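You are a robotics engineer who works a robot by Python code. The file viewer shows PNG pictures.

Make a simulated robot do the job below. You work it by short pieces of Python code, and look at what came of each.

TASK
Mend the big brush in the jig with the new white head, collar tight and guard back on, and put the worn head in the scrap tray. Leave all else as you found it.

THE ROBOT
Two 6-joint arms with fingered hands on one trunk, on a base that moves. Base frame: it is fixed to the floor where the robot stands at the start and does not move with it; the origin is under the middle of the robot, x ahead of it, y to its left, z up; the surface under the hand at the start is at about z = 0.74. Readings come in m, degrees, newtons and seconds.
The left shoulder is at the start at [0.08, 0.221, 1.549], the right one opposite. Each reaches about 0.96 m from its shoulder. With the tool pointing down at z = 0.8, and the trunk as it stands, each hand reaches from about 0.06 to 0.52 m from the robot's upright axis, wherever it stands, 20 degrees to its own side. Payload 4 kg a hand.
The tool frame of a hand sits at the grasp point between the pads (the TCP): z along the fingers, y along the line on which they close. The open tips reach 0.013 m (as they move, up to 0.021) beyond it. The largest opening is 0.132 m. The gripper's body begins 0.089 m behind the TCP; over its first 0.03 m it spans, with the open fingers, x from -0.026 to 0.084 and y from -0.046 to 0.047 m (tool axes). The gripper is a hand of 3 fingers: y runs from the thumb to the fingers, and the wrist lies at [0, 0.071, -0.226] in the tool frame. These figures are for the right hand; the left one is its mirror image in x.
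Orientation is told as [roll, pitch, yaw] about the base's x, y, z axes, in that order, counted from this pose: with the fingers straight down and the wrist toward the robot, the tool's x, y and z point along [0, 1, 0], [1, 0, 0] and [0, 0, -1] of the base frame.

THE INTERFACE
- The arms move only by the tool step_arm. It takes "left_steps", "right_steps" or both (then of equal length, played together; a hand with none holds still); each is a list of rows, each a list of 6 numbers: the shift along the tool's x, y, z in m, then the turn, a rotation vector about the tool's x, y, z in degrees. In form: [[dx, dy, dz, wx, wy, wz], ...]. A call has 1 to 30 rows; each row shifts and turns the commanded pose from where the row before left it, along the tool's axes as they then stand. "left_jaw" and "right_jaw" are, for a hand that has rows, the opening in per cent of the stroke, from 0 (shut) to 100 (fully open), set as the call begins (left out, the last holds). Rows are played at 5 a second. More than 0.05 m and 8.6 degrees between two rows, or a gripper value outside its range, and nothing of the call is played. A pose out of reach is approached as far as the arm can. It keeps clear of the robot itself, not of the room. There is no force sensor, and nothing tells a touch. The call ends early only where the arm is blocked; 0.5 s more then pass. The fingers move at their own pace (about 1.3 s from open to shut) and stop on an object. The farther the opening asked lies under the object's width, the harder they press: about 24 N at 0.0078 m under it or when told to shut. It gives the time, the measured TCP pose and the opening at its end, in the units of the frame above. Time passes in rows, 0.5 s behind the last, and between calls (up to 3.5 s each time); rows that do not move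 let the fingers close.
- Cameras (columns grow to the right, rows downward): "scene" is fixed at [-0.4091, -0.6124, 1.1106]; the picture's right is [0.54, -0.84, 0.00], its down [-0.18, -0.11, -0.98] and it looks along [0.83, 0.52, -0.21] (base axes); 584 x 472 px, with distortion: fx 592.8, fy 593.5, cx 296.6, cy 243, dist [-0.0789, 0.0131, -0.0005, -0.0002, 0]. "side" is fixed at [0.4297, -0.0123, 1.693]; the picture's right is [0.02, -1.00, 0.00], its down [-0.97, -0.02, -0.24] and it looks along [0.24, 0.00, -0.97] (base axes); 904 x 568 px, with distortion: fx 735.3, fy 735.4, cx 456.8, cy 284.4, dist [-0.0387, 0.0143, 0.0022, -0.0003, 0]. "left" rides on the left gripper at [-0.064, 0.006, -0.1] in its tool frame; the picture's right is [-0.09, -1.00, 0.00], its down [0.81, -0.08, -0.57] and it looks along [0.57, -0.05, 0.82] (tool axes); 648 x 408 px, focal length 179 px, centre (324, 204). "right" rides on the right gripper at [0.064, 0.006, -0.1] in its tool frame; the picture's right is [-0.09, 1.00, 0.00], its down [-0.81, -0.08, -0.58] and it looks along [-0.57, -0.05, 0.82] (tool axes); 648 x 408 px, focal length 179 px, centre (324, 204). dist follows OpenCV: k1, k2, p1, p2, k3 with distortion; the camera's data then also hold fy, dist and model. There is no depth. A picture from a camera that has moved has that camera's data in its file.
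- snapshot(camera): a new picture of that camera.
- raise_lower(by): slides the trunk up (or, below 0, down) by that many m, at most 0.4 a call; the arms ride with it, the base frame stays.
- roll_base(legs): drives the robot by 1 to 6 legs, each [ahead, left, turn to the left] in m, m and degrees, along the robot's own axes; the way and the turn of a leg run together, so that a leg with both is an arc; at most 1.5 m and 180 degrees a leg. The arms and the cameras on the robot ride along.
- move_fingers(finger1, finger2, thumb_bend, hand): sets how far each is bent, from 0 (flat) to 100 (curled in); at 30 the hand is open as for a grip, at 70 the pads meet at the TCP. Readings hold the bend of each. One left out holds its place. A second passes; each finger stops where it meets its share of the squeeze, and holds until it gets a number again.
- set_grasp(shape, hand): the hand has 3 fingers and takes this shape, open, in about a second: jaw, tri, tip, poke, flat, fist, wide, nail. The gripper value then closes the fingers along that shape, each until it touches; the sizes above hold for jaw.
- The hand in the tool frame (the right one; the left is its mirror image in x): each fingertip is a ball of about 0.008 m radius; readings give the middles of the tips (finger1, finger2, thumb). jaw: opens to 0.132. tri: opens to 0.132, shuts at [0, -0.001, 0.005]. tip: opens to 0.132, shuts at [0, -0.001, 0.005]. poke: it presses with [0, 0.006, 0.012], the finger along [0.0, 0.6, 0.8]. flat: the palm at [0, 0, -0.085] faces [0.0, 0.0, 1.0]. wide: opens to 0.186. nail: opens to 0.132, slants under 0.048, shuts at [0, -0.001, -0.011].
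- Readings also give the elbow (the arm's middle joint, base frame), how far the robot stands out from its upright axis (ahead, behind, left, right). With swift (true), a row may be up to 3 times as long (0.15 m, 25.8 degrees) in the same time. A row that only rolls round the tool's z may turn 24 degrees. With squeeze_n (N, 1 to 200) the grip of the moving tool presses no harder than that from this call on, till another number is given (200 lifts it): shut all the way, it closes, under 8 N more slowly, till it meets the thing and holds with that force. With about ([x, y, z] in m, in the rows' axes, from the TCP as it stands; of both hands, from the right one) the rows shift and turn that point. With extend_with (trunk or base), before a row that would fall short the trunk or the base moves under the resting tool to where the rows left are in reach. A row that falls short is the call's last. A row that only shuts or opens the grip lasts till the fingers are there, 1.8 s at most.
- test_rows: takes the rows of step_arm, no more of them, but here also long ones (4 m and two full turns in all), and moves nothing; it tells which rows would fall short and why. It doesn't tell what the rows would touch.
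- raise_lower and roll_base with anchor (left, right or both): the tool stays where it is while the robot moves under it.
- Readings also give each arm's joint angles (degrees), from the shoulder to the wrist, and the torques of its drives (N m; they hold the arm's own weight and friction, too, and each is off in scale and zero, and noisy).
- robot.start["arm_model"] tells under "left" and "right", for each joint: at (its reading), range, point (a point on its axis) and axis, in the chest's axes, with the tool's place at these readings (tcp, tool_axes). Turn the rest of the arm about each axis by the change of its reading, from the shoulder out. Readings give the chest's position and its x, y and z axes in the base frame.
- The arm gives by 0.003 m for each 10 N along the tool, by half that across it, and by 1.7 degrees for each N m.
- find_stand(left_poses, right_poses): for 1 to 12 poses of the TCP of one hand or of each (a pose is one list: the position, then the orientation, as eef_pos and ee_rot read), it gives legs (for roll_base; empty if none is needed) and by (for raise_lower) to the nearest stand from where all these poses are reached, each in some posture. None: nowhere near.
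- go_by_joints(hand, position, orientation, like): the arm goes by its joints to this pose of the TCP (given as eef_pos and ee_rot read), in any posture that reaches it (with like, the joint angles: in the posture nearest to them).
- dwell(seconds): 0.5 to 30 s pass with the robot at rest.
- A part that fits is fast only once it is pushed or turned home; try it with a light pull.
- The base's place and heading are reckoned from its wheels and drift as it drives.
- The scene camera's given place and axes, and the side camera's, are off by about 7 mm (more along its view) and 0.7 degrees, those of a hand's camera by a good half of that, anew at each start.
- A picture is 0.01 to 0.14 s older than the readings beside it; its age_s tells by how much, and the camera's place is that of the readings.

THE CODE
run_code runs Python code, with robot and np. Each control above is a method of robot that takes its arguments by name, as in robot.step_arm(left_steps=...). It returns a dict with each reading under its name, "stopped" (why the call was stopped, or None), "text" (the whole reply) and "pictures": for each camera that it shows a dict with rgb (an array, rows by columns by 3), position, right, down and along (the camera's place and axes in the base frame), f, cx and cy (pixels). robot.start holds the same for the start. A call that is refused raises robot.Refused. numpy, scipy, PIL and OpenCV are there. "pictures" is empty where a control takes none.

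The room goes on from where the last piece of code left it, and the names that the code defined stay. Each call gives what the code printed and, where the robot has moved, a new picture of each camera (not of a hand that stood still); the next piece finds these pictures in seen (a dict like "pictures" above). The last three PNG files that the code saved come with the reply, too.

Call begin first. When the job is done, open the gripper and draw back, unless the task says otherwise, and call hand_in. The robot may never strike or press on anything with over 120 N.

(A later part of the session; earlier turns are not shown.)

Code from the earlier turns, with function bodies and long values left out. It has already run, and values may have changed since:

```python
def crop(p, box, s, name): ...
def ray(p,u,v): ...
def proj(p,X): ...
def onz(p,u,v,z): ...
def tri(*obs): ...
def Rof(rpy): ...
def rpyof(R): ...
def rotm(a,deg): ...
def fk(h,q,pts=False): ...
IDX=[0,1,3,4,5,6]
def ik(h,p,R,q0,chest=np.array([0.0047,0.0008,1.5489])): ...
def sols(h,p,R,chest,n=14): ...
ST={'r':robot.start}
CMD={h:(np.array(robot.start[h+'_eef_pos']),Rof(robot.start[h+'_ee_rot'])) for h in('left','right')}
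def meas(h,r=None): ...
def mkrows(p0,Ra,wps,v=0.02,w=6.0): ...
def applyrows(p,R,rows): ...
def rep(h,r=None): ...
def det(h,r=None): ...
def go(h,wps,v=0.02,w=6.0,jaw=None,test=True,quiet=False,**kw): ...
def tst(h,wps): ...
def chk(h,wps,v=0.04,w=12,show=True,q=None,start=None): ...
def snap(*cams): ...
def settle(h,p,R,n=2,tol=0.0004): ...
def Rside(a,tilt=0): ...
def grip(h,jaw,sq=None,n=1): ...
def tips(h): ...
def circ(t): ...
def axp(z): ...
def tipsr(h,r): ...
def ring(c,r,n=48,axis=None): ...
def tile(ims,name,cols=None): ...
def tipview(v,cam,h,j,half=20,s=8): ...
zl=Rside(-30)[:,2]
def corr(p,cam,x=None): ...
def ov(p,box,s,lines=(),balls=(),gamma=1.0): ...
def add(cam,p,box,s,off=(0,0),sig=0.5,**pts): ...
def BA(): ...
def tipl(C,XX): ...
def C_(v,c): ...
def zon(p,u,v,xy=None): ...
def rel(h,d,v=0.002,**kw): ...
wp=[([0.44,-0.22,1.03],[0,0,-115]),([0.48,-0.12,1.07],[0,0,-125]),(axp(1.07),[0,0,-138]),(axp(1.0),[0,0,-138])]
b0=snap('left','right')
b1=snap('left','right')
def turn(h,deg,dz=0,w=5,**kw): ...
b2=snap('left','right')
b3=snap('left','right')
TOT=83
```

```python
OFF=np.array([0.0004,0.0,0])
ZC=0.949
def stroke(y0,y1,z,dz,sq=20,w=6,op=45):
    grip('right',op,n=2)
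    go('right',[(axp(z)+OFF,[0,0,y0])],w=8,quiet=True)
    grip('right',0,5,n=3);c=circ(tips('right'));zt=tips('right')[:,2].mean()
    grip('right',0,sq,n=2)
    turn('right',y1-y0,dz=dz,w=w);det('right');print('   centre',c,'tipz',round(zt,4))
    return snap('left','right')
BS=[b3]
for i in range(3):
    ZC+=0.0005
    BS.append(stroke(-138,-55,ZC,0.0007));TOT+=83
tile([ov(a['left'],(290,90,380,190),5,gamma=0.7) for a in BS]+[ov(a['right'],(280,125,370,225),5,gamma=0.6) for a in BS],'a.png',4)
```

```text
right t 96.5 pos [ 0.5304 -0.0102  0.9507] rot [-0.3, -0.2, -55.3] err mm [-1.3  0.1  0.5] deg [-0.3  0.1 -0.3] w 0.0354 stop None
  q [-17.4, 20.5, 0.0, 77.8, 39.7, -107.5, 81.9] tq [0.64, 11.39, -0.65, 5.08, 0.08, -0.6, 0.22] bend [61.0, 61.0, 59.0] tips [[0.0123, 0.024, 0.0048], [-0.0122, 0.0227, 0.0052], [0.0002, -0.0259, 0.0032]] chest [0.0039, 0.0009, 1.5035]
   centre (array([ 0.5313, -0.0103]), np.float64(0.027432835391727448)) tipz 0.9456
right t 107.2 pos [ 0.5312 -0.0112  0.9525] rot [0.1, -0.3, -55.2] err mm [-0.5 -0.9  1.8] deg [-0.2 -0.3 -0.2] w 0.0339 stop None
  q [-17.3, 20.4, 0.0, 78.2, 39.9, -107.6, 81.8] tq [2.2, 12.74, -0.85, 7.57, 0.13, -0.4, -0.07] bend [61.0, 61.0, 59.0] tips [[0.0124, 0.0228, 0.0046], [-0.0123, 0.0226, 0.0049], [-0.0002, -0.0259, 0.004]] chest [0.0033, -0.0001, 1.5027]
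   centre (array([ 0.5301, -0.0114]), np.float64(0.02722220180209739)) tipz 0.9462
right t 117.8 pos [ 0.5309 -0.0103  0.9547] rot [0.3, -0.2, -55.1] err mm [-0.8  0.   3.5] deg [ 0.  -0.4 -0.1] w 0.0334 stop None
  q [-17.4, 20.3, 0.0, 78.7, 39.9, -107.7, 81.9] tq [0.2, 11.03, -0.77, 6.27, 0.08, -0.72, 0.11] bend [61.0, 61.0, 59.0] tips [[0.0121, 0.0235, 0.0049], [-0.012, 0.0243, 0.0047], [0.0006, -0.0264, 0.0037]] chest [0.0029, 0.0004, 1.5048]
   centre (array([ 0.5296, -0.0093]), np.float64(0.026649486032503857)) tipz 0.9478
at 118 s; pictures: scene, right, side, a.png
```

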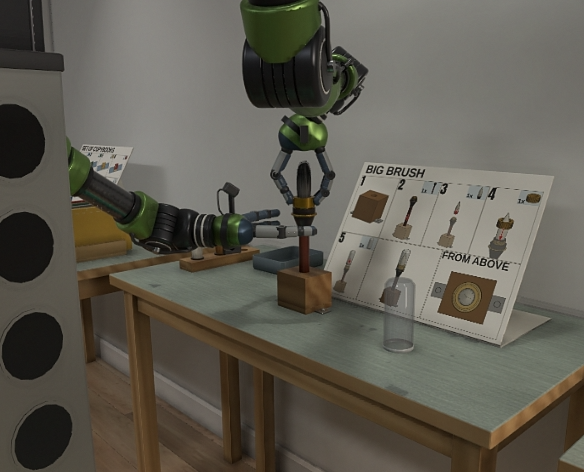

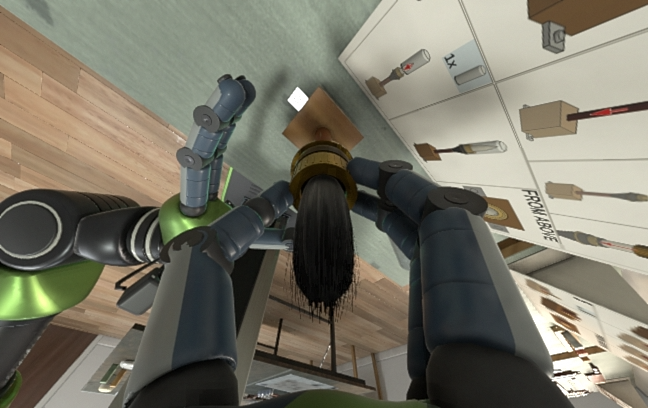

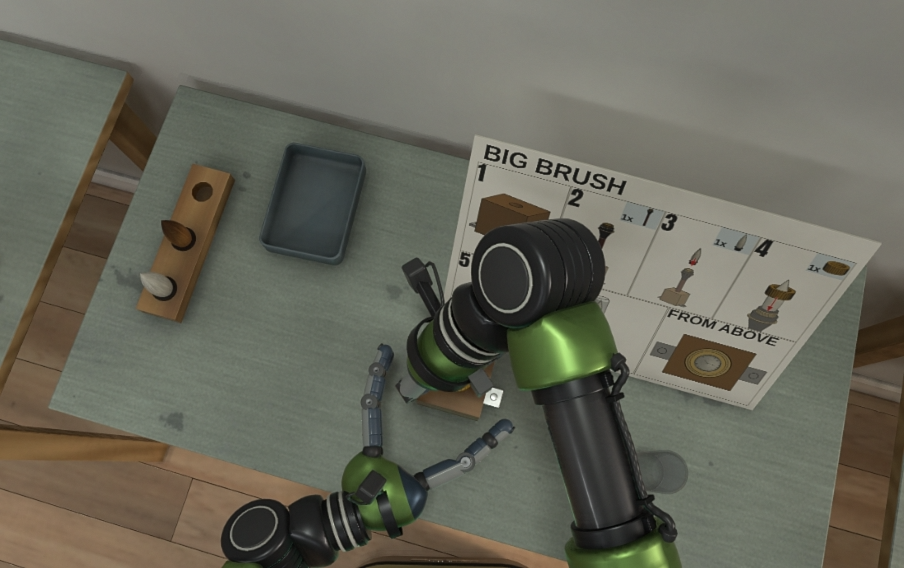

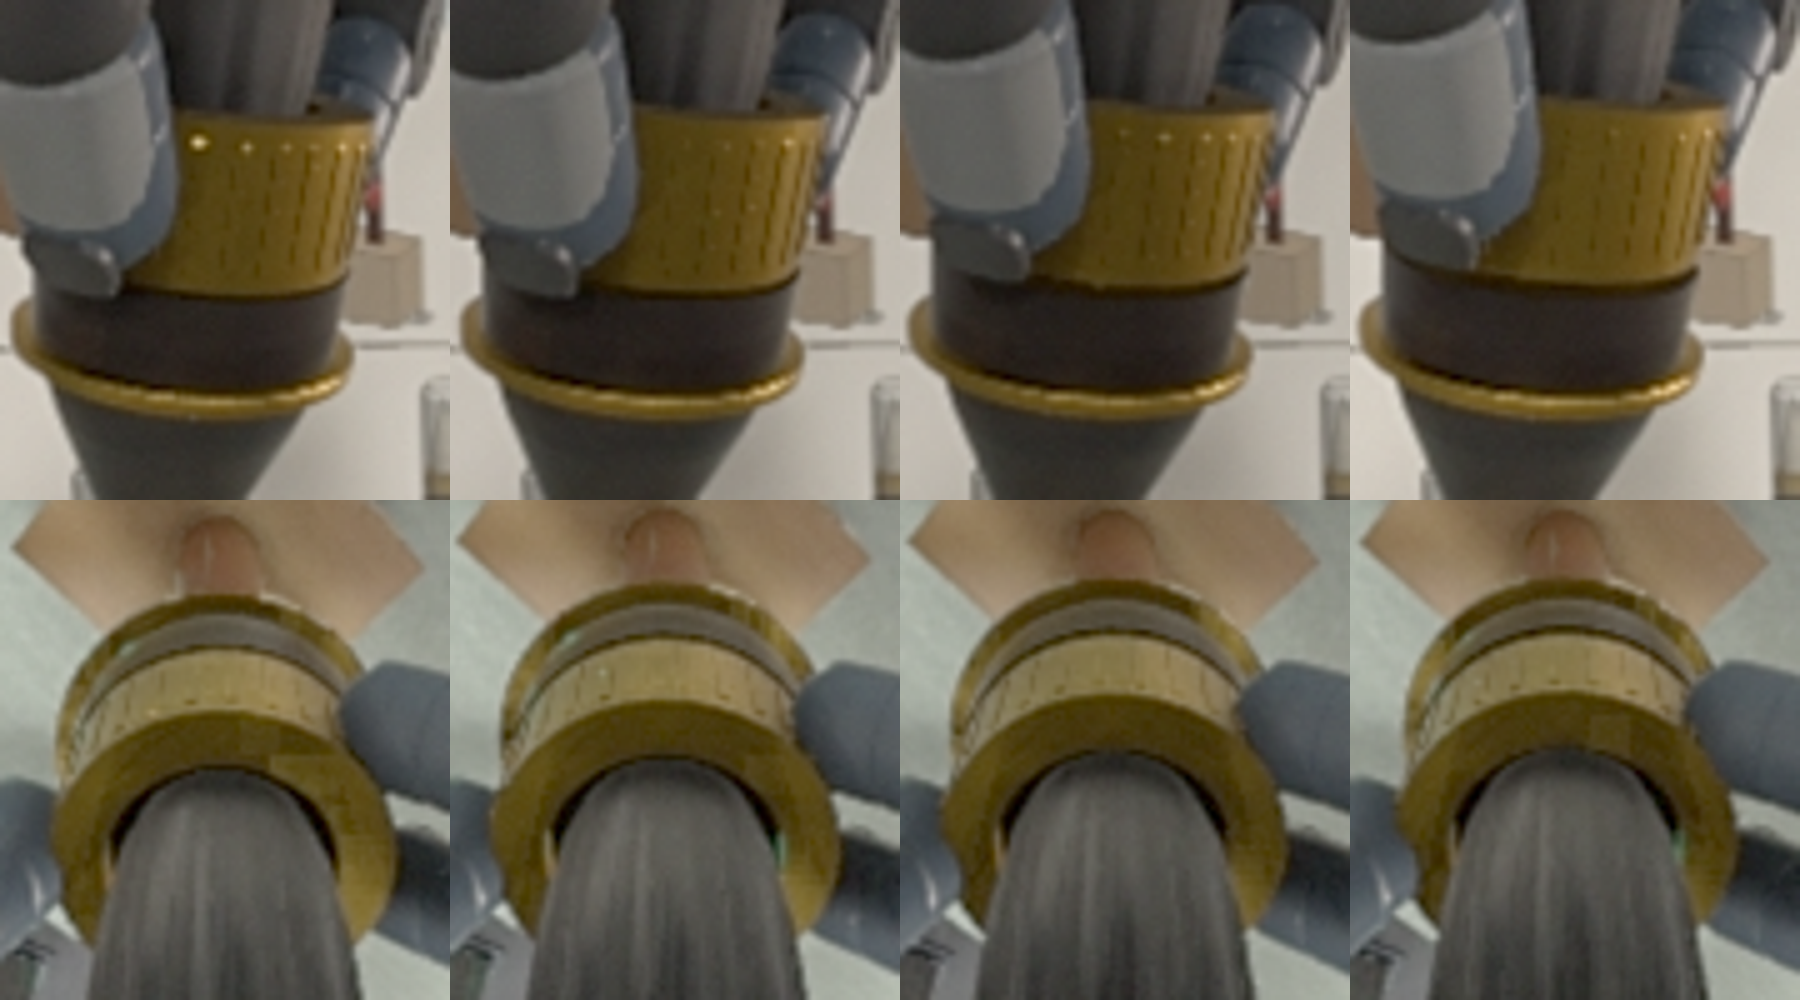

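```python
def pull(d=0.003):
    z0=meas('right')[0][2]
    rel('right',[0,0,d],v=0.001,quiet=True);z1=meas('right')[0][2];tq=ST['r']['right_joint torques']
    a=snap('left');print('  pull: rose mm',round((z1-z0)*1000,1),tq)
    return (z1-z0),a
dzp,a=pull();PS=[a]
if dzp<0.0022:
    rel('right',[0,0,-0.003],v=0.001,quiet=True)
    for i in range(3):
        stroke(-138,-55,0.9495+0.0004*i,0.0005);TOT+=83
        dzp,a=pull();PS.append(a)
        if dzp>0.0022: break
        rel('right',[0,0,-0.003],v=0.001,quiet=True)
print(TOT)
tile([ov(a['left'],(290,90,380,190),5,gamma=0.7) for a in PS],'a.png',4)
```

```text
pull: rose mm 0.4 [0.64, 12.33, -0.46, 6.7, 0.33, -0.84, 0.24]
right t 129.5 pos [ 0.5307 -0.0091  0.9521] rot [-0.2, 0.2, -55.2] err mm [-1.   1.2  2.1] deg [ 0.   0.3 -0.2] w 0.035 stop None
  q [-17.2, 20.6, 0.0, 77.9, 40.1, -107.7, 81.9] tq [1.35, 10.56, -0.95, 5.45, 0.32, -0.59, 0.02] bend [61.0, 61.0, 59.0] tips [[0.0124, 0.023, 0.005], [-0.0119, 0.0241, 0.0055], [0.0003, -0.0261, 0.0024]] chest [0.0029, 0.0013, 1.5043]
   centre (array([ 0.5284, -0.0094]), np.float64(0.027835725911962383)) tipz 0.9471
  pull: rose mm 1.0 [0.23, 12.31, -0.28, 7.19, 0.54, -0.49, 0.19]
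right t 141.3 pos [ 0.5311 -0.0107  0.9519] rot [0.2, -0.3, -55.2] err mm [-0.6 -0.4  1.5] deg [-0.1 -0.3 -0.2] w 0.0356 stop None
  q [-17.3, 20.4, 0.0, 78.3, 39.8, -107.5, 81.9] tq [1.1, 11.38, -0.09, 5.19, -0.19, -0.5, 0.17] bend [61.0, 61.0, 58.0] tips [[0.0114, 0.0238, 0.0051], [-0.0124, 0.0231, 0.0051], [-0.0005, -0.0277, 0.0032]] chest [0.004, 0.0011, 1.5042]
   centre (array([ 0.5318, -0.0111]), np.float64(0.027606909575183008)) tipz 0.9478
  pull: rose mm 0.4 [0.95, 11.21, -0.13, 7.0, 0.27, -0.75, 0.2]
right t 152.9 pos [ 0.5303 -0.011   0.9516] rot [0.2, 0.2, -55.2] err mm [-1.4 -0.7  0.8] deg [ 0.3 -0.  -0.2] w 0.0356 stop None
  q [-17.2, 20.4, 0.0, 78.1, 40.2, -107.5, 81.7] tq [0.17, 10.7, -0.54, 4.97, 0.45, -0.69, 0.13] bend [61.0, 61.0, 58.0] tips [[0.0127, 0.0238, 0.0048], [-0.0124, 0.0229, 0.0052], [-0.0006, -0.0258, 0.0029]] chest [0.0036, 0.0014, 1.5036]
   centre (array([ 0.5305, -0.011 ]), np.float64(0.027771668882089283)) tipz 0.9472
  pull: rose mm 0.5 [0.19, 11.51, 0.02, 6.99, 0.74, -0.82, 0.23]
581
at 154 s; pictures: scene, side, a.png
```

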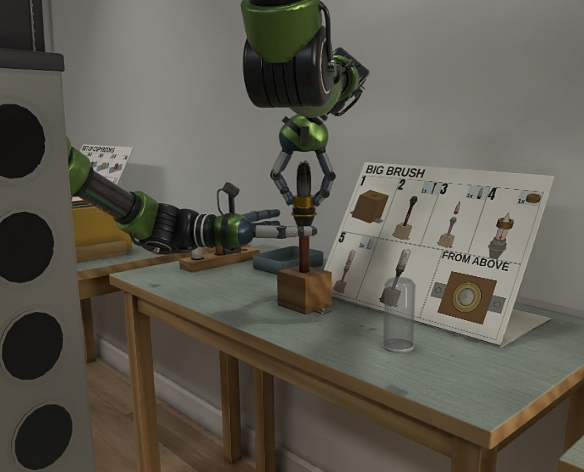

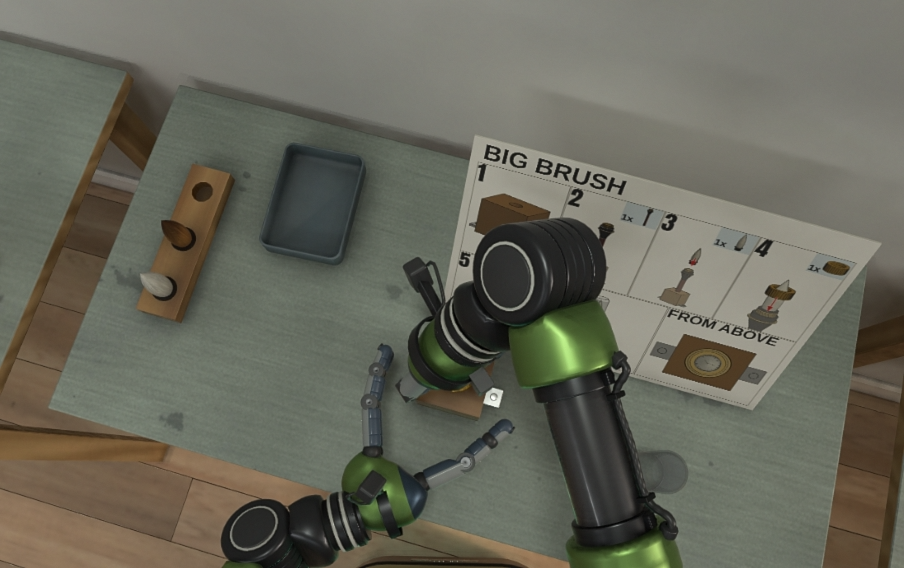

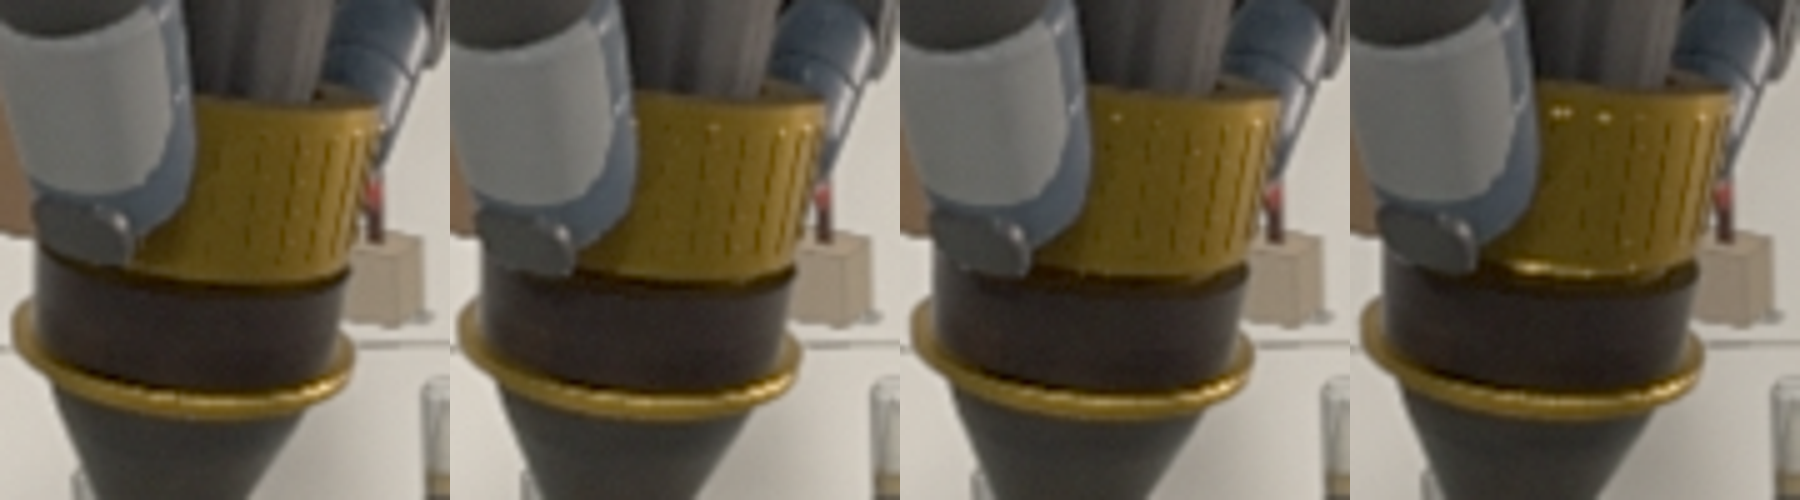

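```python
PS=[]
for i in range(4):
    stroke(-138,-55,0.9508+0.0004*i,0.0005);TOT+=83
    dzp,a=pull();PS.append(a)
    if dzp>0.002: break
    rel('right',[0,0,-0.003],v=0.001,quiet=True)
print(TOT)
tile([ov(a['left'],(290,90,380,190),5,gamma=0.7) for a in PS],'a.png',4)
```

```text
right t 165.3 pos [ 0.5313 -0.012   0.9518] rot [0.2, -0.1, -55.4] err mm [-0.4 -1.7  0.5] deg [ 0.  -0.2 -0.4] w 0.0343 stop None
  q [-17.3, 20.5, 0.0, 78.1, 39.9, -107.5, 82.0] tq [-0.61, 10.05, -0.69, 4.5, 0.53, -0.44, -0.01] bend [62.0, 61.0, 58.0] tips [[0.0118, 0.0219, 0.0049], [-0.012, 0.0234, 0.0048], [-0.0003, -0.0269, 0.0033]] chest [0.004, 0.0014, 1.5044]
   centre (array([ 0.5294, -0.0082]), np.float64(0.0278709692283749)) tipz 0.9488
  pull: rose mm 0.5 [0.05, 11.36, -0.77, 5.28, 0.58, -0.65, 0.29]
right t 176.9 pos [ 0.5313 -0.0115  0.952 ] rot [0.3, -0.1, -55.4] err mm [-0.4 -1.2  0.3] deg [ 0.1 -0.3 -0.4] w 0.0354 stop None
  q [-17.3, 20.4, 0.0, 78.2, 39.9, -107.4, 81.9] tq [0.54, 10.73, -0.34, 5.8, 0.31, -0.67, 0.01] bend [61.0, 61.0, 58.0] tips [[0.0118, 0.023, 0.005], [-0.0118, 0.0223, 0.0046], [-0.0002, -0.0274, 0.0026]] chest [0.0038, 0.0016, 1.5044]
   centre (array([ 0.53  , -0.0102]), np.float64(0.02758566484287567)) tipz 0.9477
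  pull: rose mm 0.5 [0.88, 12.52, -0.06, 6.17, 0.55, -0.97, 0.19]
right t 188.8 pos [ 0.5309 -0.0113  0.9534] rot [0.3, -0.2, -55.3] err mm [-0.8 -1.   1.3] deg [ 0.  -0.4 -0.3] w 0.0344 stop None
  q [-17.3, 20.3, 0.0, 78.4, 40.0, -107.5, 81.9] tq [-0.18, 11.16, -0.43, 4.95, 0.29, -0.66, 0.22] bend [61.0, 61.0, 58.0] tips [[0.0117, 0.0226, 0.0048], [-0.0112, 0.0228, 0.0057], [0.0005, -0.0269, 0.0028]] chest [0.0035, 0.0014, 1.5034]
   centre (array([ 0.5311, -0.0109]), np.float64(0.027255503598709162)) tipz 0.9471
  pull: rose mm 0.4 [0.74, 11.4, -0.19, 7.18, 0.63, -0.75, 0.16]
right t 200.8 pos [ 0.5305 -0.0109  0.9527] rot [0.1, -0.3, -55.6] err mm [-1.2 -0.6  0.2] deg [-0.2 -0.3 -0.6] w 0.0346 stop None
  q [-17.3, 20.3, 0.0, 78.4, 39.9, -107.4, 82.2] tq [0.3, 11.26, -0.51, 5.41, 0.0, -0.56, 0.07] bend [61.0, 61.0, 58.0] tips [[0.0114, 0.0234, 0.0048], [-0.0122, 0.0227, 0.0044], [-0.0003, -0.0263, 0.003]] chest [0.0038, 0.0007, 1.5042]
   centre (array([ 0.5304, -0.0108]), np.float64(0.02704302951301281)) tipz 0.9482
  pull: rose mm 0.9 [1.05, 11.69, -0.68, 6.96, 0.35, -0.62, 0.2]
913
at 202 s; pictures: scene, side, a.png
```

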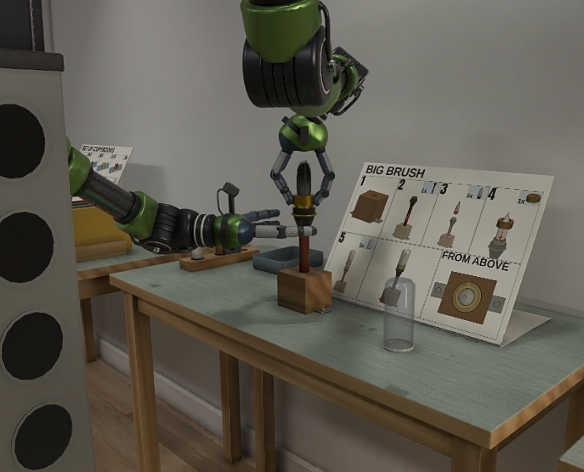

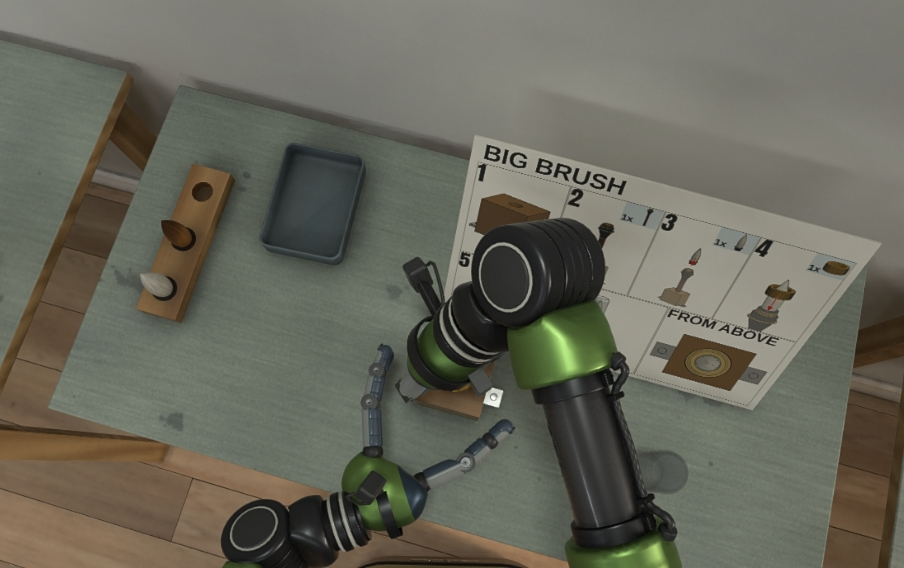

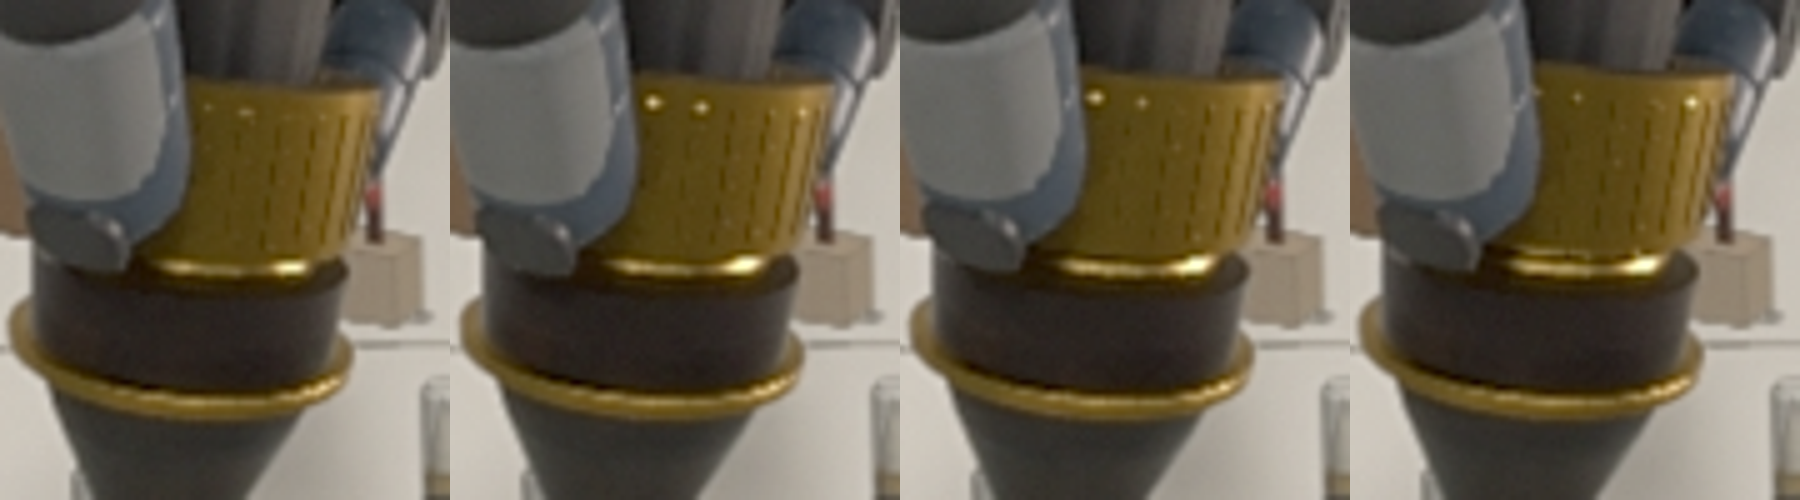

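```python
PS=[]
for i in range(5):
    stroke(-138,-55,0.9535+0.0005*i,0.0005);TOT+=83
    dzp,a=pull();PS.append(a)
    if dzp>0.002: break
    rel('right',[0,0,-0.003],v=0.001,quiet=True)
print(TOT)
tile([ov(a['left'],(290,80,380,190),4,gamma=0.7) for a in PS],'a.png',5)
```

```text
right t 212.2 pos [ 0.5307 -0.0108  0.9535] rot [0.3, -0.2, -55.7] err mm [-1.  -0.5 -0.5] deg [ 0.  -0.4 -0.7] w 0.0346 stop None
  q [-17.3, 20.4, 0.0, 78.4, 40.0, -107.5, 82.2] tq [0.66, 10.07, -0.39, 4.98, 0.24, -0.35, 0.12] bend [61.0, 61.0, 59.0] tips [[0.0127, 0.023, 0.0041], [-0.0113, 0.0222, 0.0049], [0.0005, -0.0268, 0.0045]] chest [0.0028, 0.0004, 1.5038]
   centre (array([ 0.5311, -0.0103]), np.float64(0.027016981727446255)) tipz 0.9483
  pull: rose mm 0.4 [0.3, 12.69, -0.58, 6.78, 0.59, -0.36, 0.06]
right t 224.3 pos [ 0.5309 -0.0106  0.953 ] rot [-0.1, -0.3, -55.5] err mm [-0.8 -0.3 -1.5] deg [-0.3 -0.1 -0.5] w 0.0355 stop None
  q [-17.4, 20.4, 0.0, 78.4, 39.8, -107.6, 82.3] tq [-1.81, 10.65, -0.06, 5.36, 0.94, -0.71, 0.22] bend [61.0, 61.0, 58.0] tips [[0.0126, 0.0215, 0.0047], [-0.0124, 0.0226, 0.005], [0.0002, -0.0273, 0.0026]] chest [0.005, 0.0001, 1.5052]
   centre (array([ 0.5306, -0.0102]), np.float64(0.028094076313130285)) tipz 0.949
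  pull: rose mm 0.3 [-0.06, 11.48, -0.27, 6.49, 0.87, -0.73, 0.17]
right t 235.7 pos [ 0.5306 -0.011   0.9544] rot [0.0, 0.0, -55.5] err mm [-1.1 -0.7 -0.6] deg [-0.   0.  -0.5] w 0.0338 stop None
  q [-17.3, 20.5, 0.0, 78.1, 40.1, -107.6, 82.2] tq [0.54, 11.81, -0.9, 5.72, 0.12, -0.16, -0.04] bend [60.0, 61.0, 60.0] tips [[0.0124, 0.0237, 0.0051], [-0.012, 0.0234, 0.0058], [-0.0001, -0.0256, 0.0039]] chest [0.0022, 0.0009, 1.5039]
   centre (array([ 0.5306, -0.0104]), np.float64(0.027384782600308164)) tipz 0.9492
  pull: rose mm 1.3 [0.38, 11.2, 0.06, 6.39, 0.43, -0.32, 0.05]
right t 247.5 pos [ 0.53   -0.0104  0.9522] rot [-0.1, 0.1, -55.4] err mm [-1.7 -0.1 -3.3] deg [ 0.   0.1 -0.4] w 0.0342 stop None
  q [-17.2, 20.6, 0.0, 78.1, 40.1, -107.8, 82.2] tq [2.46, 10.98, -0.93, 5.44, -0.5, -0.55, 0.12] bend [61.0, 61.0, 59.0] tips [[0.0121, 0.0231, 0.005], [-0.0124, 0.024, 0.005], [0.0001, -0.0245, 0.003]] chest [0.0027, 0.0015, 1.5039]
   centre (array([ 0.5291, -0.0103]), np.float64(0.027637431265087633)) tipz 0.9487
  pull: rose mm 3.5 [1.42, 12.08, -0.52, 6.11, -0.12, -0.59, 0.2]
1245
at 248 s; pictures: scene, side, a.png
```

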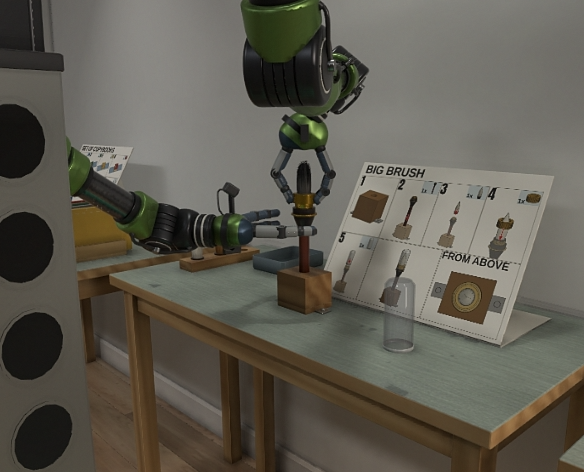

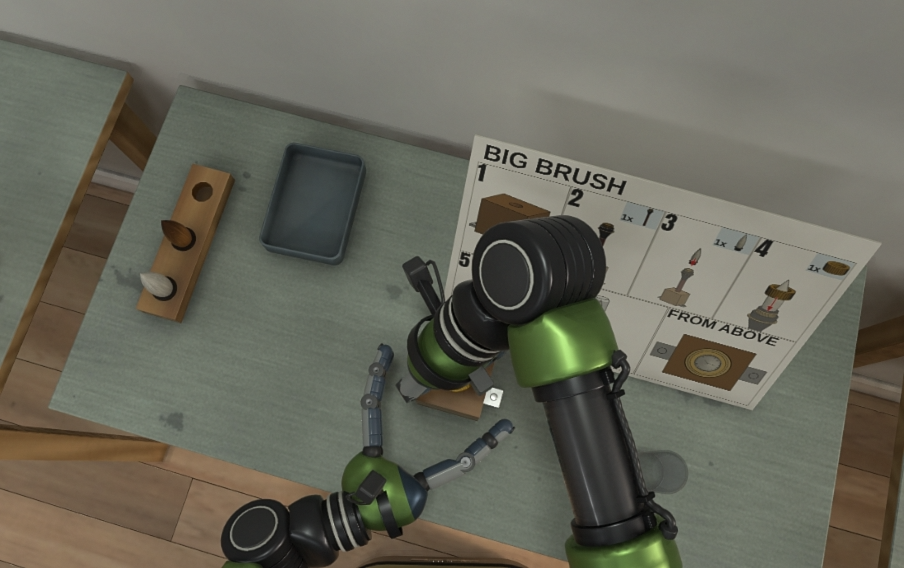

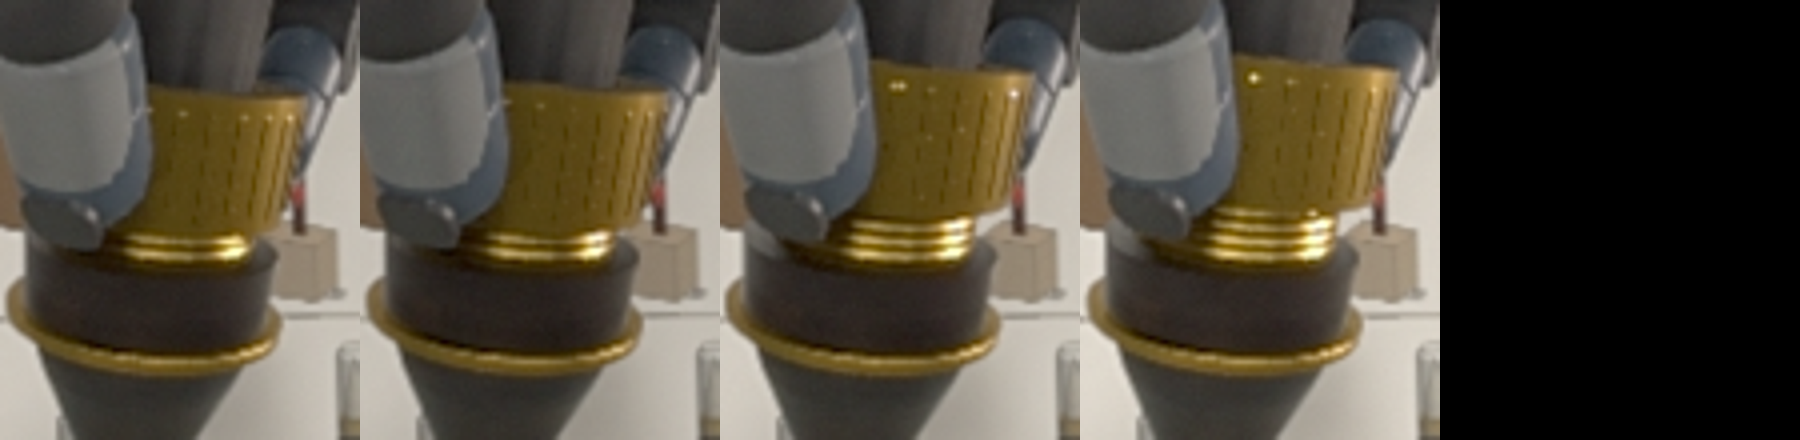

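```python
rel('right',[0,0,-0.004],v=0.001)
grip('right',45,n=2)
go('right',[(axp(0.9555)+OFF,[0,0,-120])],w=8);det('right')
c0=snap('left','right','scene')
grip('right',0,3,n=5);print(circ(tips('right')),tips('right')[:,2])
grip('right',0,8,n=2);rep('right');det('right');print(circ(tips('right')),tips('right')[:,2])
c1=snap('left','right','scene')
COL_GRIP=(meas('right'),CMD['right'],ST['r'])
rel('right',[0,0,0.012],v=0.002);det('right')
c2=snap('left','right','scene')
tile([ov(a['left'],(270,70,390,190),5,gamma=0.7) for a in(c0,c1,c2)]+[ov(a['right'],(265,125,385,245),5,gamma=0.6) for a in(c0,c1,c2)],'a.png',3)
```

```text
right t 249.3 pos [ 0.53   -0.01    0.9533] rot [-0.4, 0.2, -55.4] err mm [-1.7  0.3 -1.2] deg [-0.1  0.4 -0.4] w 0.0343 stop None
right t 253.0 pos [ 0.5308 -0.0116  0.954 ] rot [-0.1, 0.0, -120.4] err mm [-0.9 -1.3 -1.5] deg [ 0.1  0.1 -0.4] w 0.0595 stop None
  q [-19.7, 9.1, 0.0, 94.0, 25.8, -72.2, 139.0] tq [-0.37, 9.02, -0.7, 6.46, 0.18, 0.39, -0.02] bend [52.0, 52.0, 52.0] tips [[0.0125, 0.037, 0.0057], [-0.0125, 0.037, 0.0048], [0.0001, -0.039, 0.0049]] chest [0.0019, 0.0005, 1.5039]
(array([ 0.5331, -0.0105]), np.float64(0.028363070698069166)) [0.9488 0.9481 0.9494]
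right t 255.4 pos [ 0.5307 -0.0116  0.9539] rot [0.0, 0.0, -120.2] err mm [-1.  -1.3 -1.6] deg [ 0.  -0.  -0.2] w 0.036 stop None
  q [-19.7, 9.0, 0.0, 94.1, 25.7, -72.1, 138.9] tq [-0.46, 8.8, -0.91, 6.58, 0.25, 0.31, -0.05] bend [61.0, 61.0, 57.0] tips [[0.0119, 0.0241, 0.0049], [-0.0113, 0.0209, 0.0048], [-0.0005, -0.03, 0.0043]] chest [0.0019, 0.0005, 1.5039]
(array([ 0.5352, -0.0113]), np.float64(0.027823556414110027)) [0.949  0.9491 0.9496]
right t 257.0 pos [ 0.5296 -0.0121  0.9647] rot [0.0, 0.0, -120.2] err mm [-2.1 -1.8 -2.8] deg [ 0.  -0.  -0.2] w 0.035 stop None
  q [-19.7, 9.3, 0.0, 95.7, 25.5, -73.9, 139.7] tq [-0.49, 9.42, -1.07, 6.67, 0.27, 0.24, -0.05] bend [61.0, 62.0, 57.0] tips [[0.0117, 0.0232, 0.0051], [-0.0113, 0.0209, 0.0048], [-0.0005, -0.03, 0.0043]] chest [0.002, 0.0006, 1.5039]
at 257 s; pictures: scene, right, side, a.png
```

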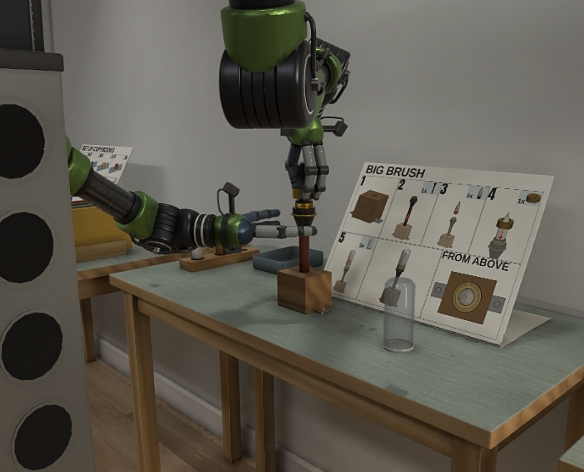

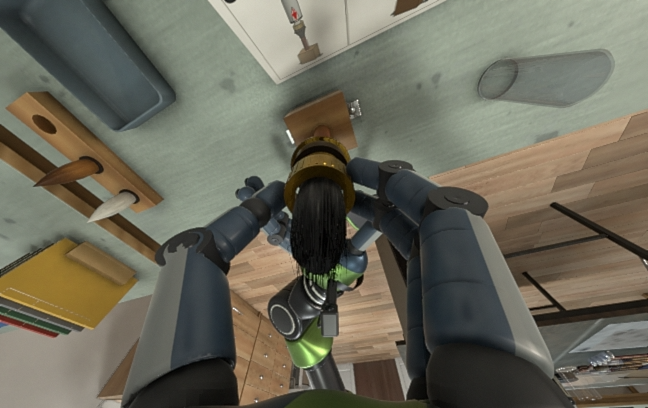

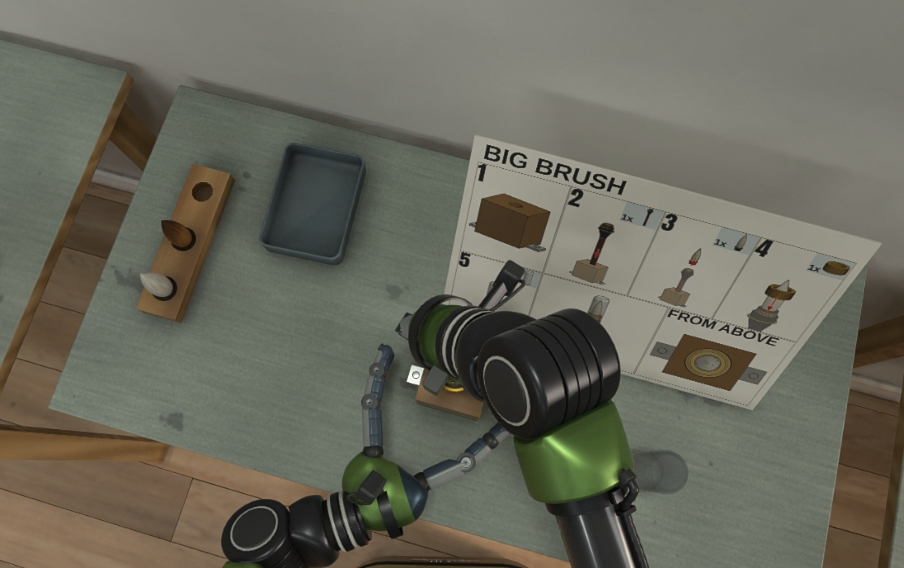

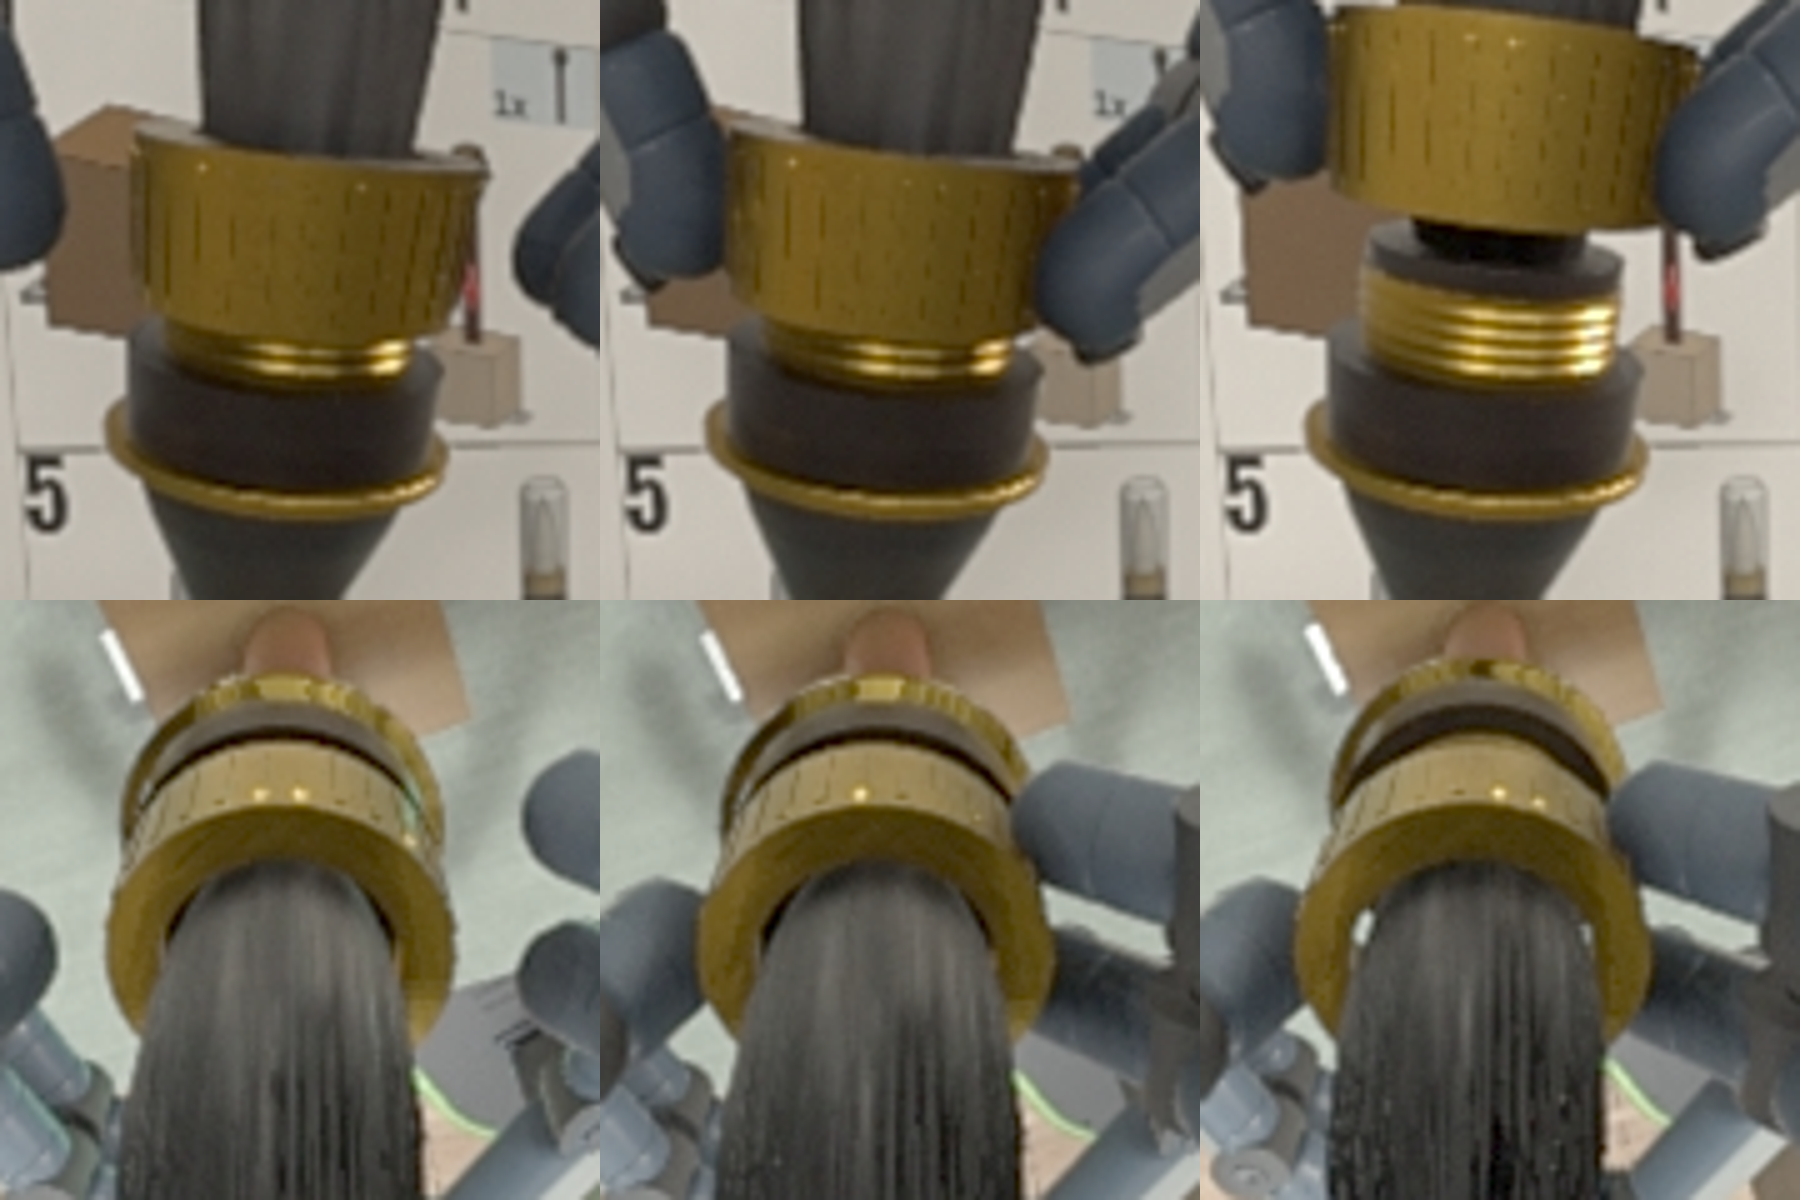

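```python
cs=[]
rel('right',[0.001,0.0005,0.02],v=0.003);cs.append(snap('left','right'))
rel('right',[0,0,0.02],v=0.003);cs.append(snap('left','right'))
tile([ov(a['left'],(270,0,400,190),4,gamma=0.7) for a in cs]+[ov(a['right'],(265,100,385,280),4,gamma=0.6) for a in cs],'a.png',4)
```

```text
right t 258.9 pos [ 0.5305 -0.0119  0.9865] rot [0.0, 0.0, -120.2] err mm [-2.2 -2.1 -1. ] deg [ 0.  -0.  -0.2] w 0.0359 stop None
right t 260.9 pos [ 0.5317 -0.0109  1.0073] rot [0.0, 0.0, -120.2] err mm [-1.  -1.1 -0.2] deg [ 0.  -0.  -0.2] w 0.0359 stop None
at 261 s; pictures: scene, right, side
```

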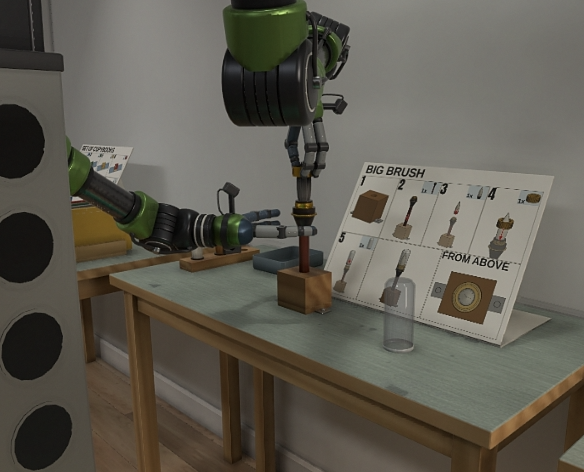

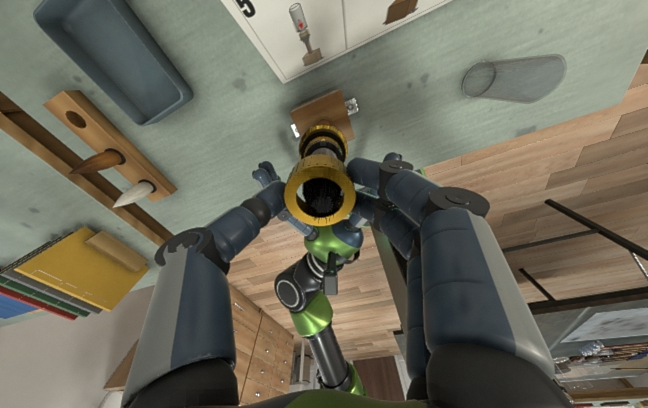

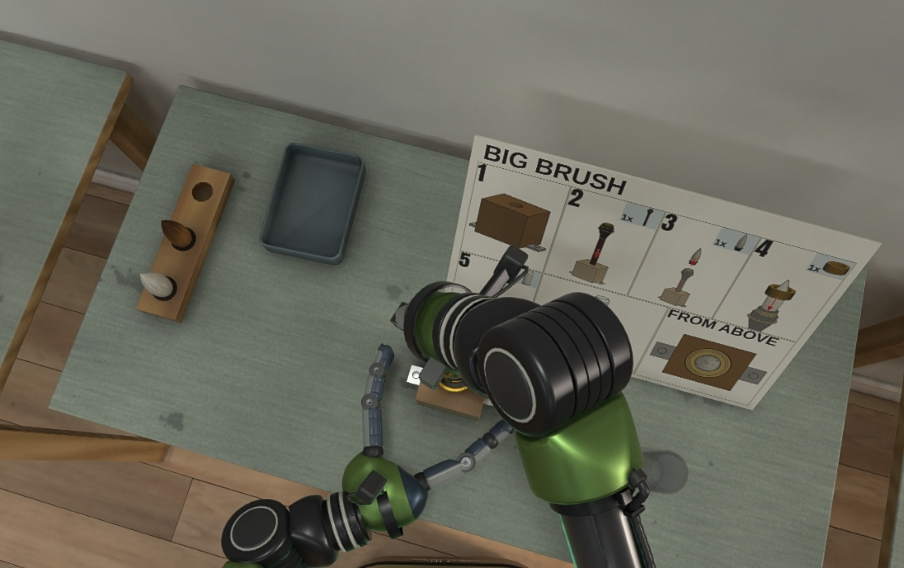

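```python
rel('right',[0,0,0.05],v=0.006)
COL_UP=snap('right','scene','left')
go('right',[([0.47,-0.18,1.05],[0,0,-120]),([0.45,-0.22,1.0],[0,0,-120])],v=0.015);det('right')
d0=snap('left','scene','side','right')
tile([ov(d0['left'],(270,0,400,190),6,gamma=0.7),ov(d0['right'],(265,125,385,255),6,gamma=0.6)],'d.png')
Tc=corr(d0['side'],'side')
for n,(u,v) in dict(t1=(290,144),t2=(365,157),t3=(340,259),t4=(261,241)).items(): print(n,onz(Tc,u,v,0.772))
ch=np.array(ST['r']['chest position'])
for dz in (0,-0.08,-0.16):
    for tilt in (50,65,80):
        ss=sols('left',np.array([0.765,0.195,0.775]),Rside(-14,tilt),ch+[0,0,dz],4)
        print('tray',dz,tilt,[np.round(q[IDX]).astype(int).tolist() for q in ss])
    for yaw in (90,110,130):
        ss=sols('left',np.array([0.647,0.372,0.795]),Rof([0,0,yaw]),ch+[0,0,dz],4)
        print('rack',dz,yaw,[np.round(q[IDX]).astype(int).tolist() for q in ss])
```

```text
right t 263.2 pos [ 0.5312 -0.0109  1.0564] rot [0.0, 0.0, -120.2] err mm [-1.5 -1.1 -1.1] deg [ 0.  -0.  -0.2] w 0.0359 stop None
right t 267.2 pos [ 0.4474 -0.2202  0.9992] rot [0.0, 0.1, -120.2] err mm [-2.6 -0.2 -0.8] deg [ 0.1 -0.1 -0.2] w 0.0353 stop None
  q [10.5, -4.9, 0.0, 117.8, 37.5, -95.6, 119.4] tq [-0.16, 6.12, -0.35, 5.75, 0.43, 0.29, -0.09] bend [61.0, 62.0, 58.0] tips [[0.0117, 0.0232, 0.0051], [-0.0113, 0.0209, 0.0048], [-0.0005, -0.03, 0.0043]] chest [0.0028, -0.001, 1.5047]
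t1 [0.8506 0.2212 0.772 ]
t2 [0.8335 0.118  0.772 ]
t3 [0.6894 0.1433 0.772 ]
t4 [0.7119 0.2488 0.772 ]
tray 0 50 []
tray 0 65 []
tray 0 80 []
rack 0 90 []
rack 0 110 []
rack 0 130 []
tray -0.08 50 []
tray -0.08 65 []
tray -0.08 80 []
rack -0.08 90 []
rack -0.08 110 [[22, 41, 29, 41, -77, 76], [22, 41, 29, -139, 77, -104]]
rack -0.08 130 [[22, 33, 44, -139, 69, -84]]
tray -0.16 50 [[8, 34, 44, -124, 71, -144], [8, 34, 44, 56, -71, 36]]
tray -0.16 65 [[6, 47, 26, 48, -74, 46]]
tray -0.16 80 []
rack -0.16 90 [[21, 40, 45, 37, -100, 70]]
rack -0.16 110 [[22, 35, 55, -140, 91, -92], [22, 35, 55, 40, -91, 88]]
rack -0.16 130 [[22, 30, 64, 38, -81, 106], [22, 30, 64, -142, 81, -74]]
at 267 s; pictures: scene, right, side, d.png
```

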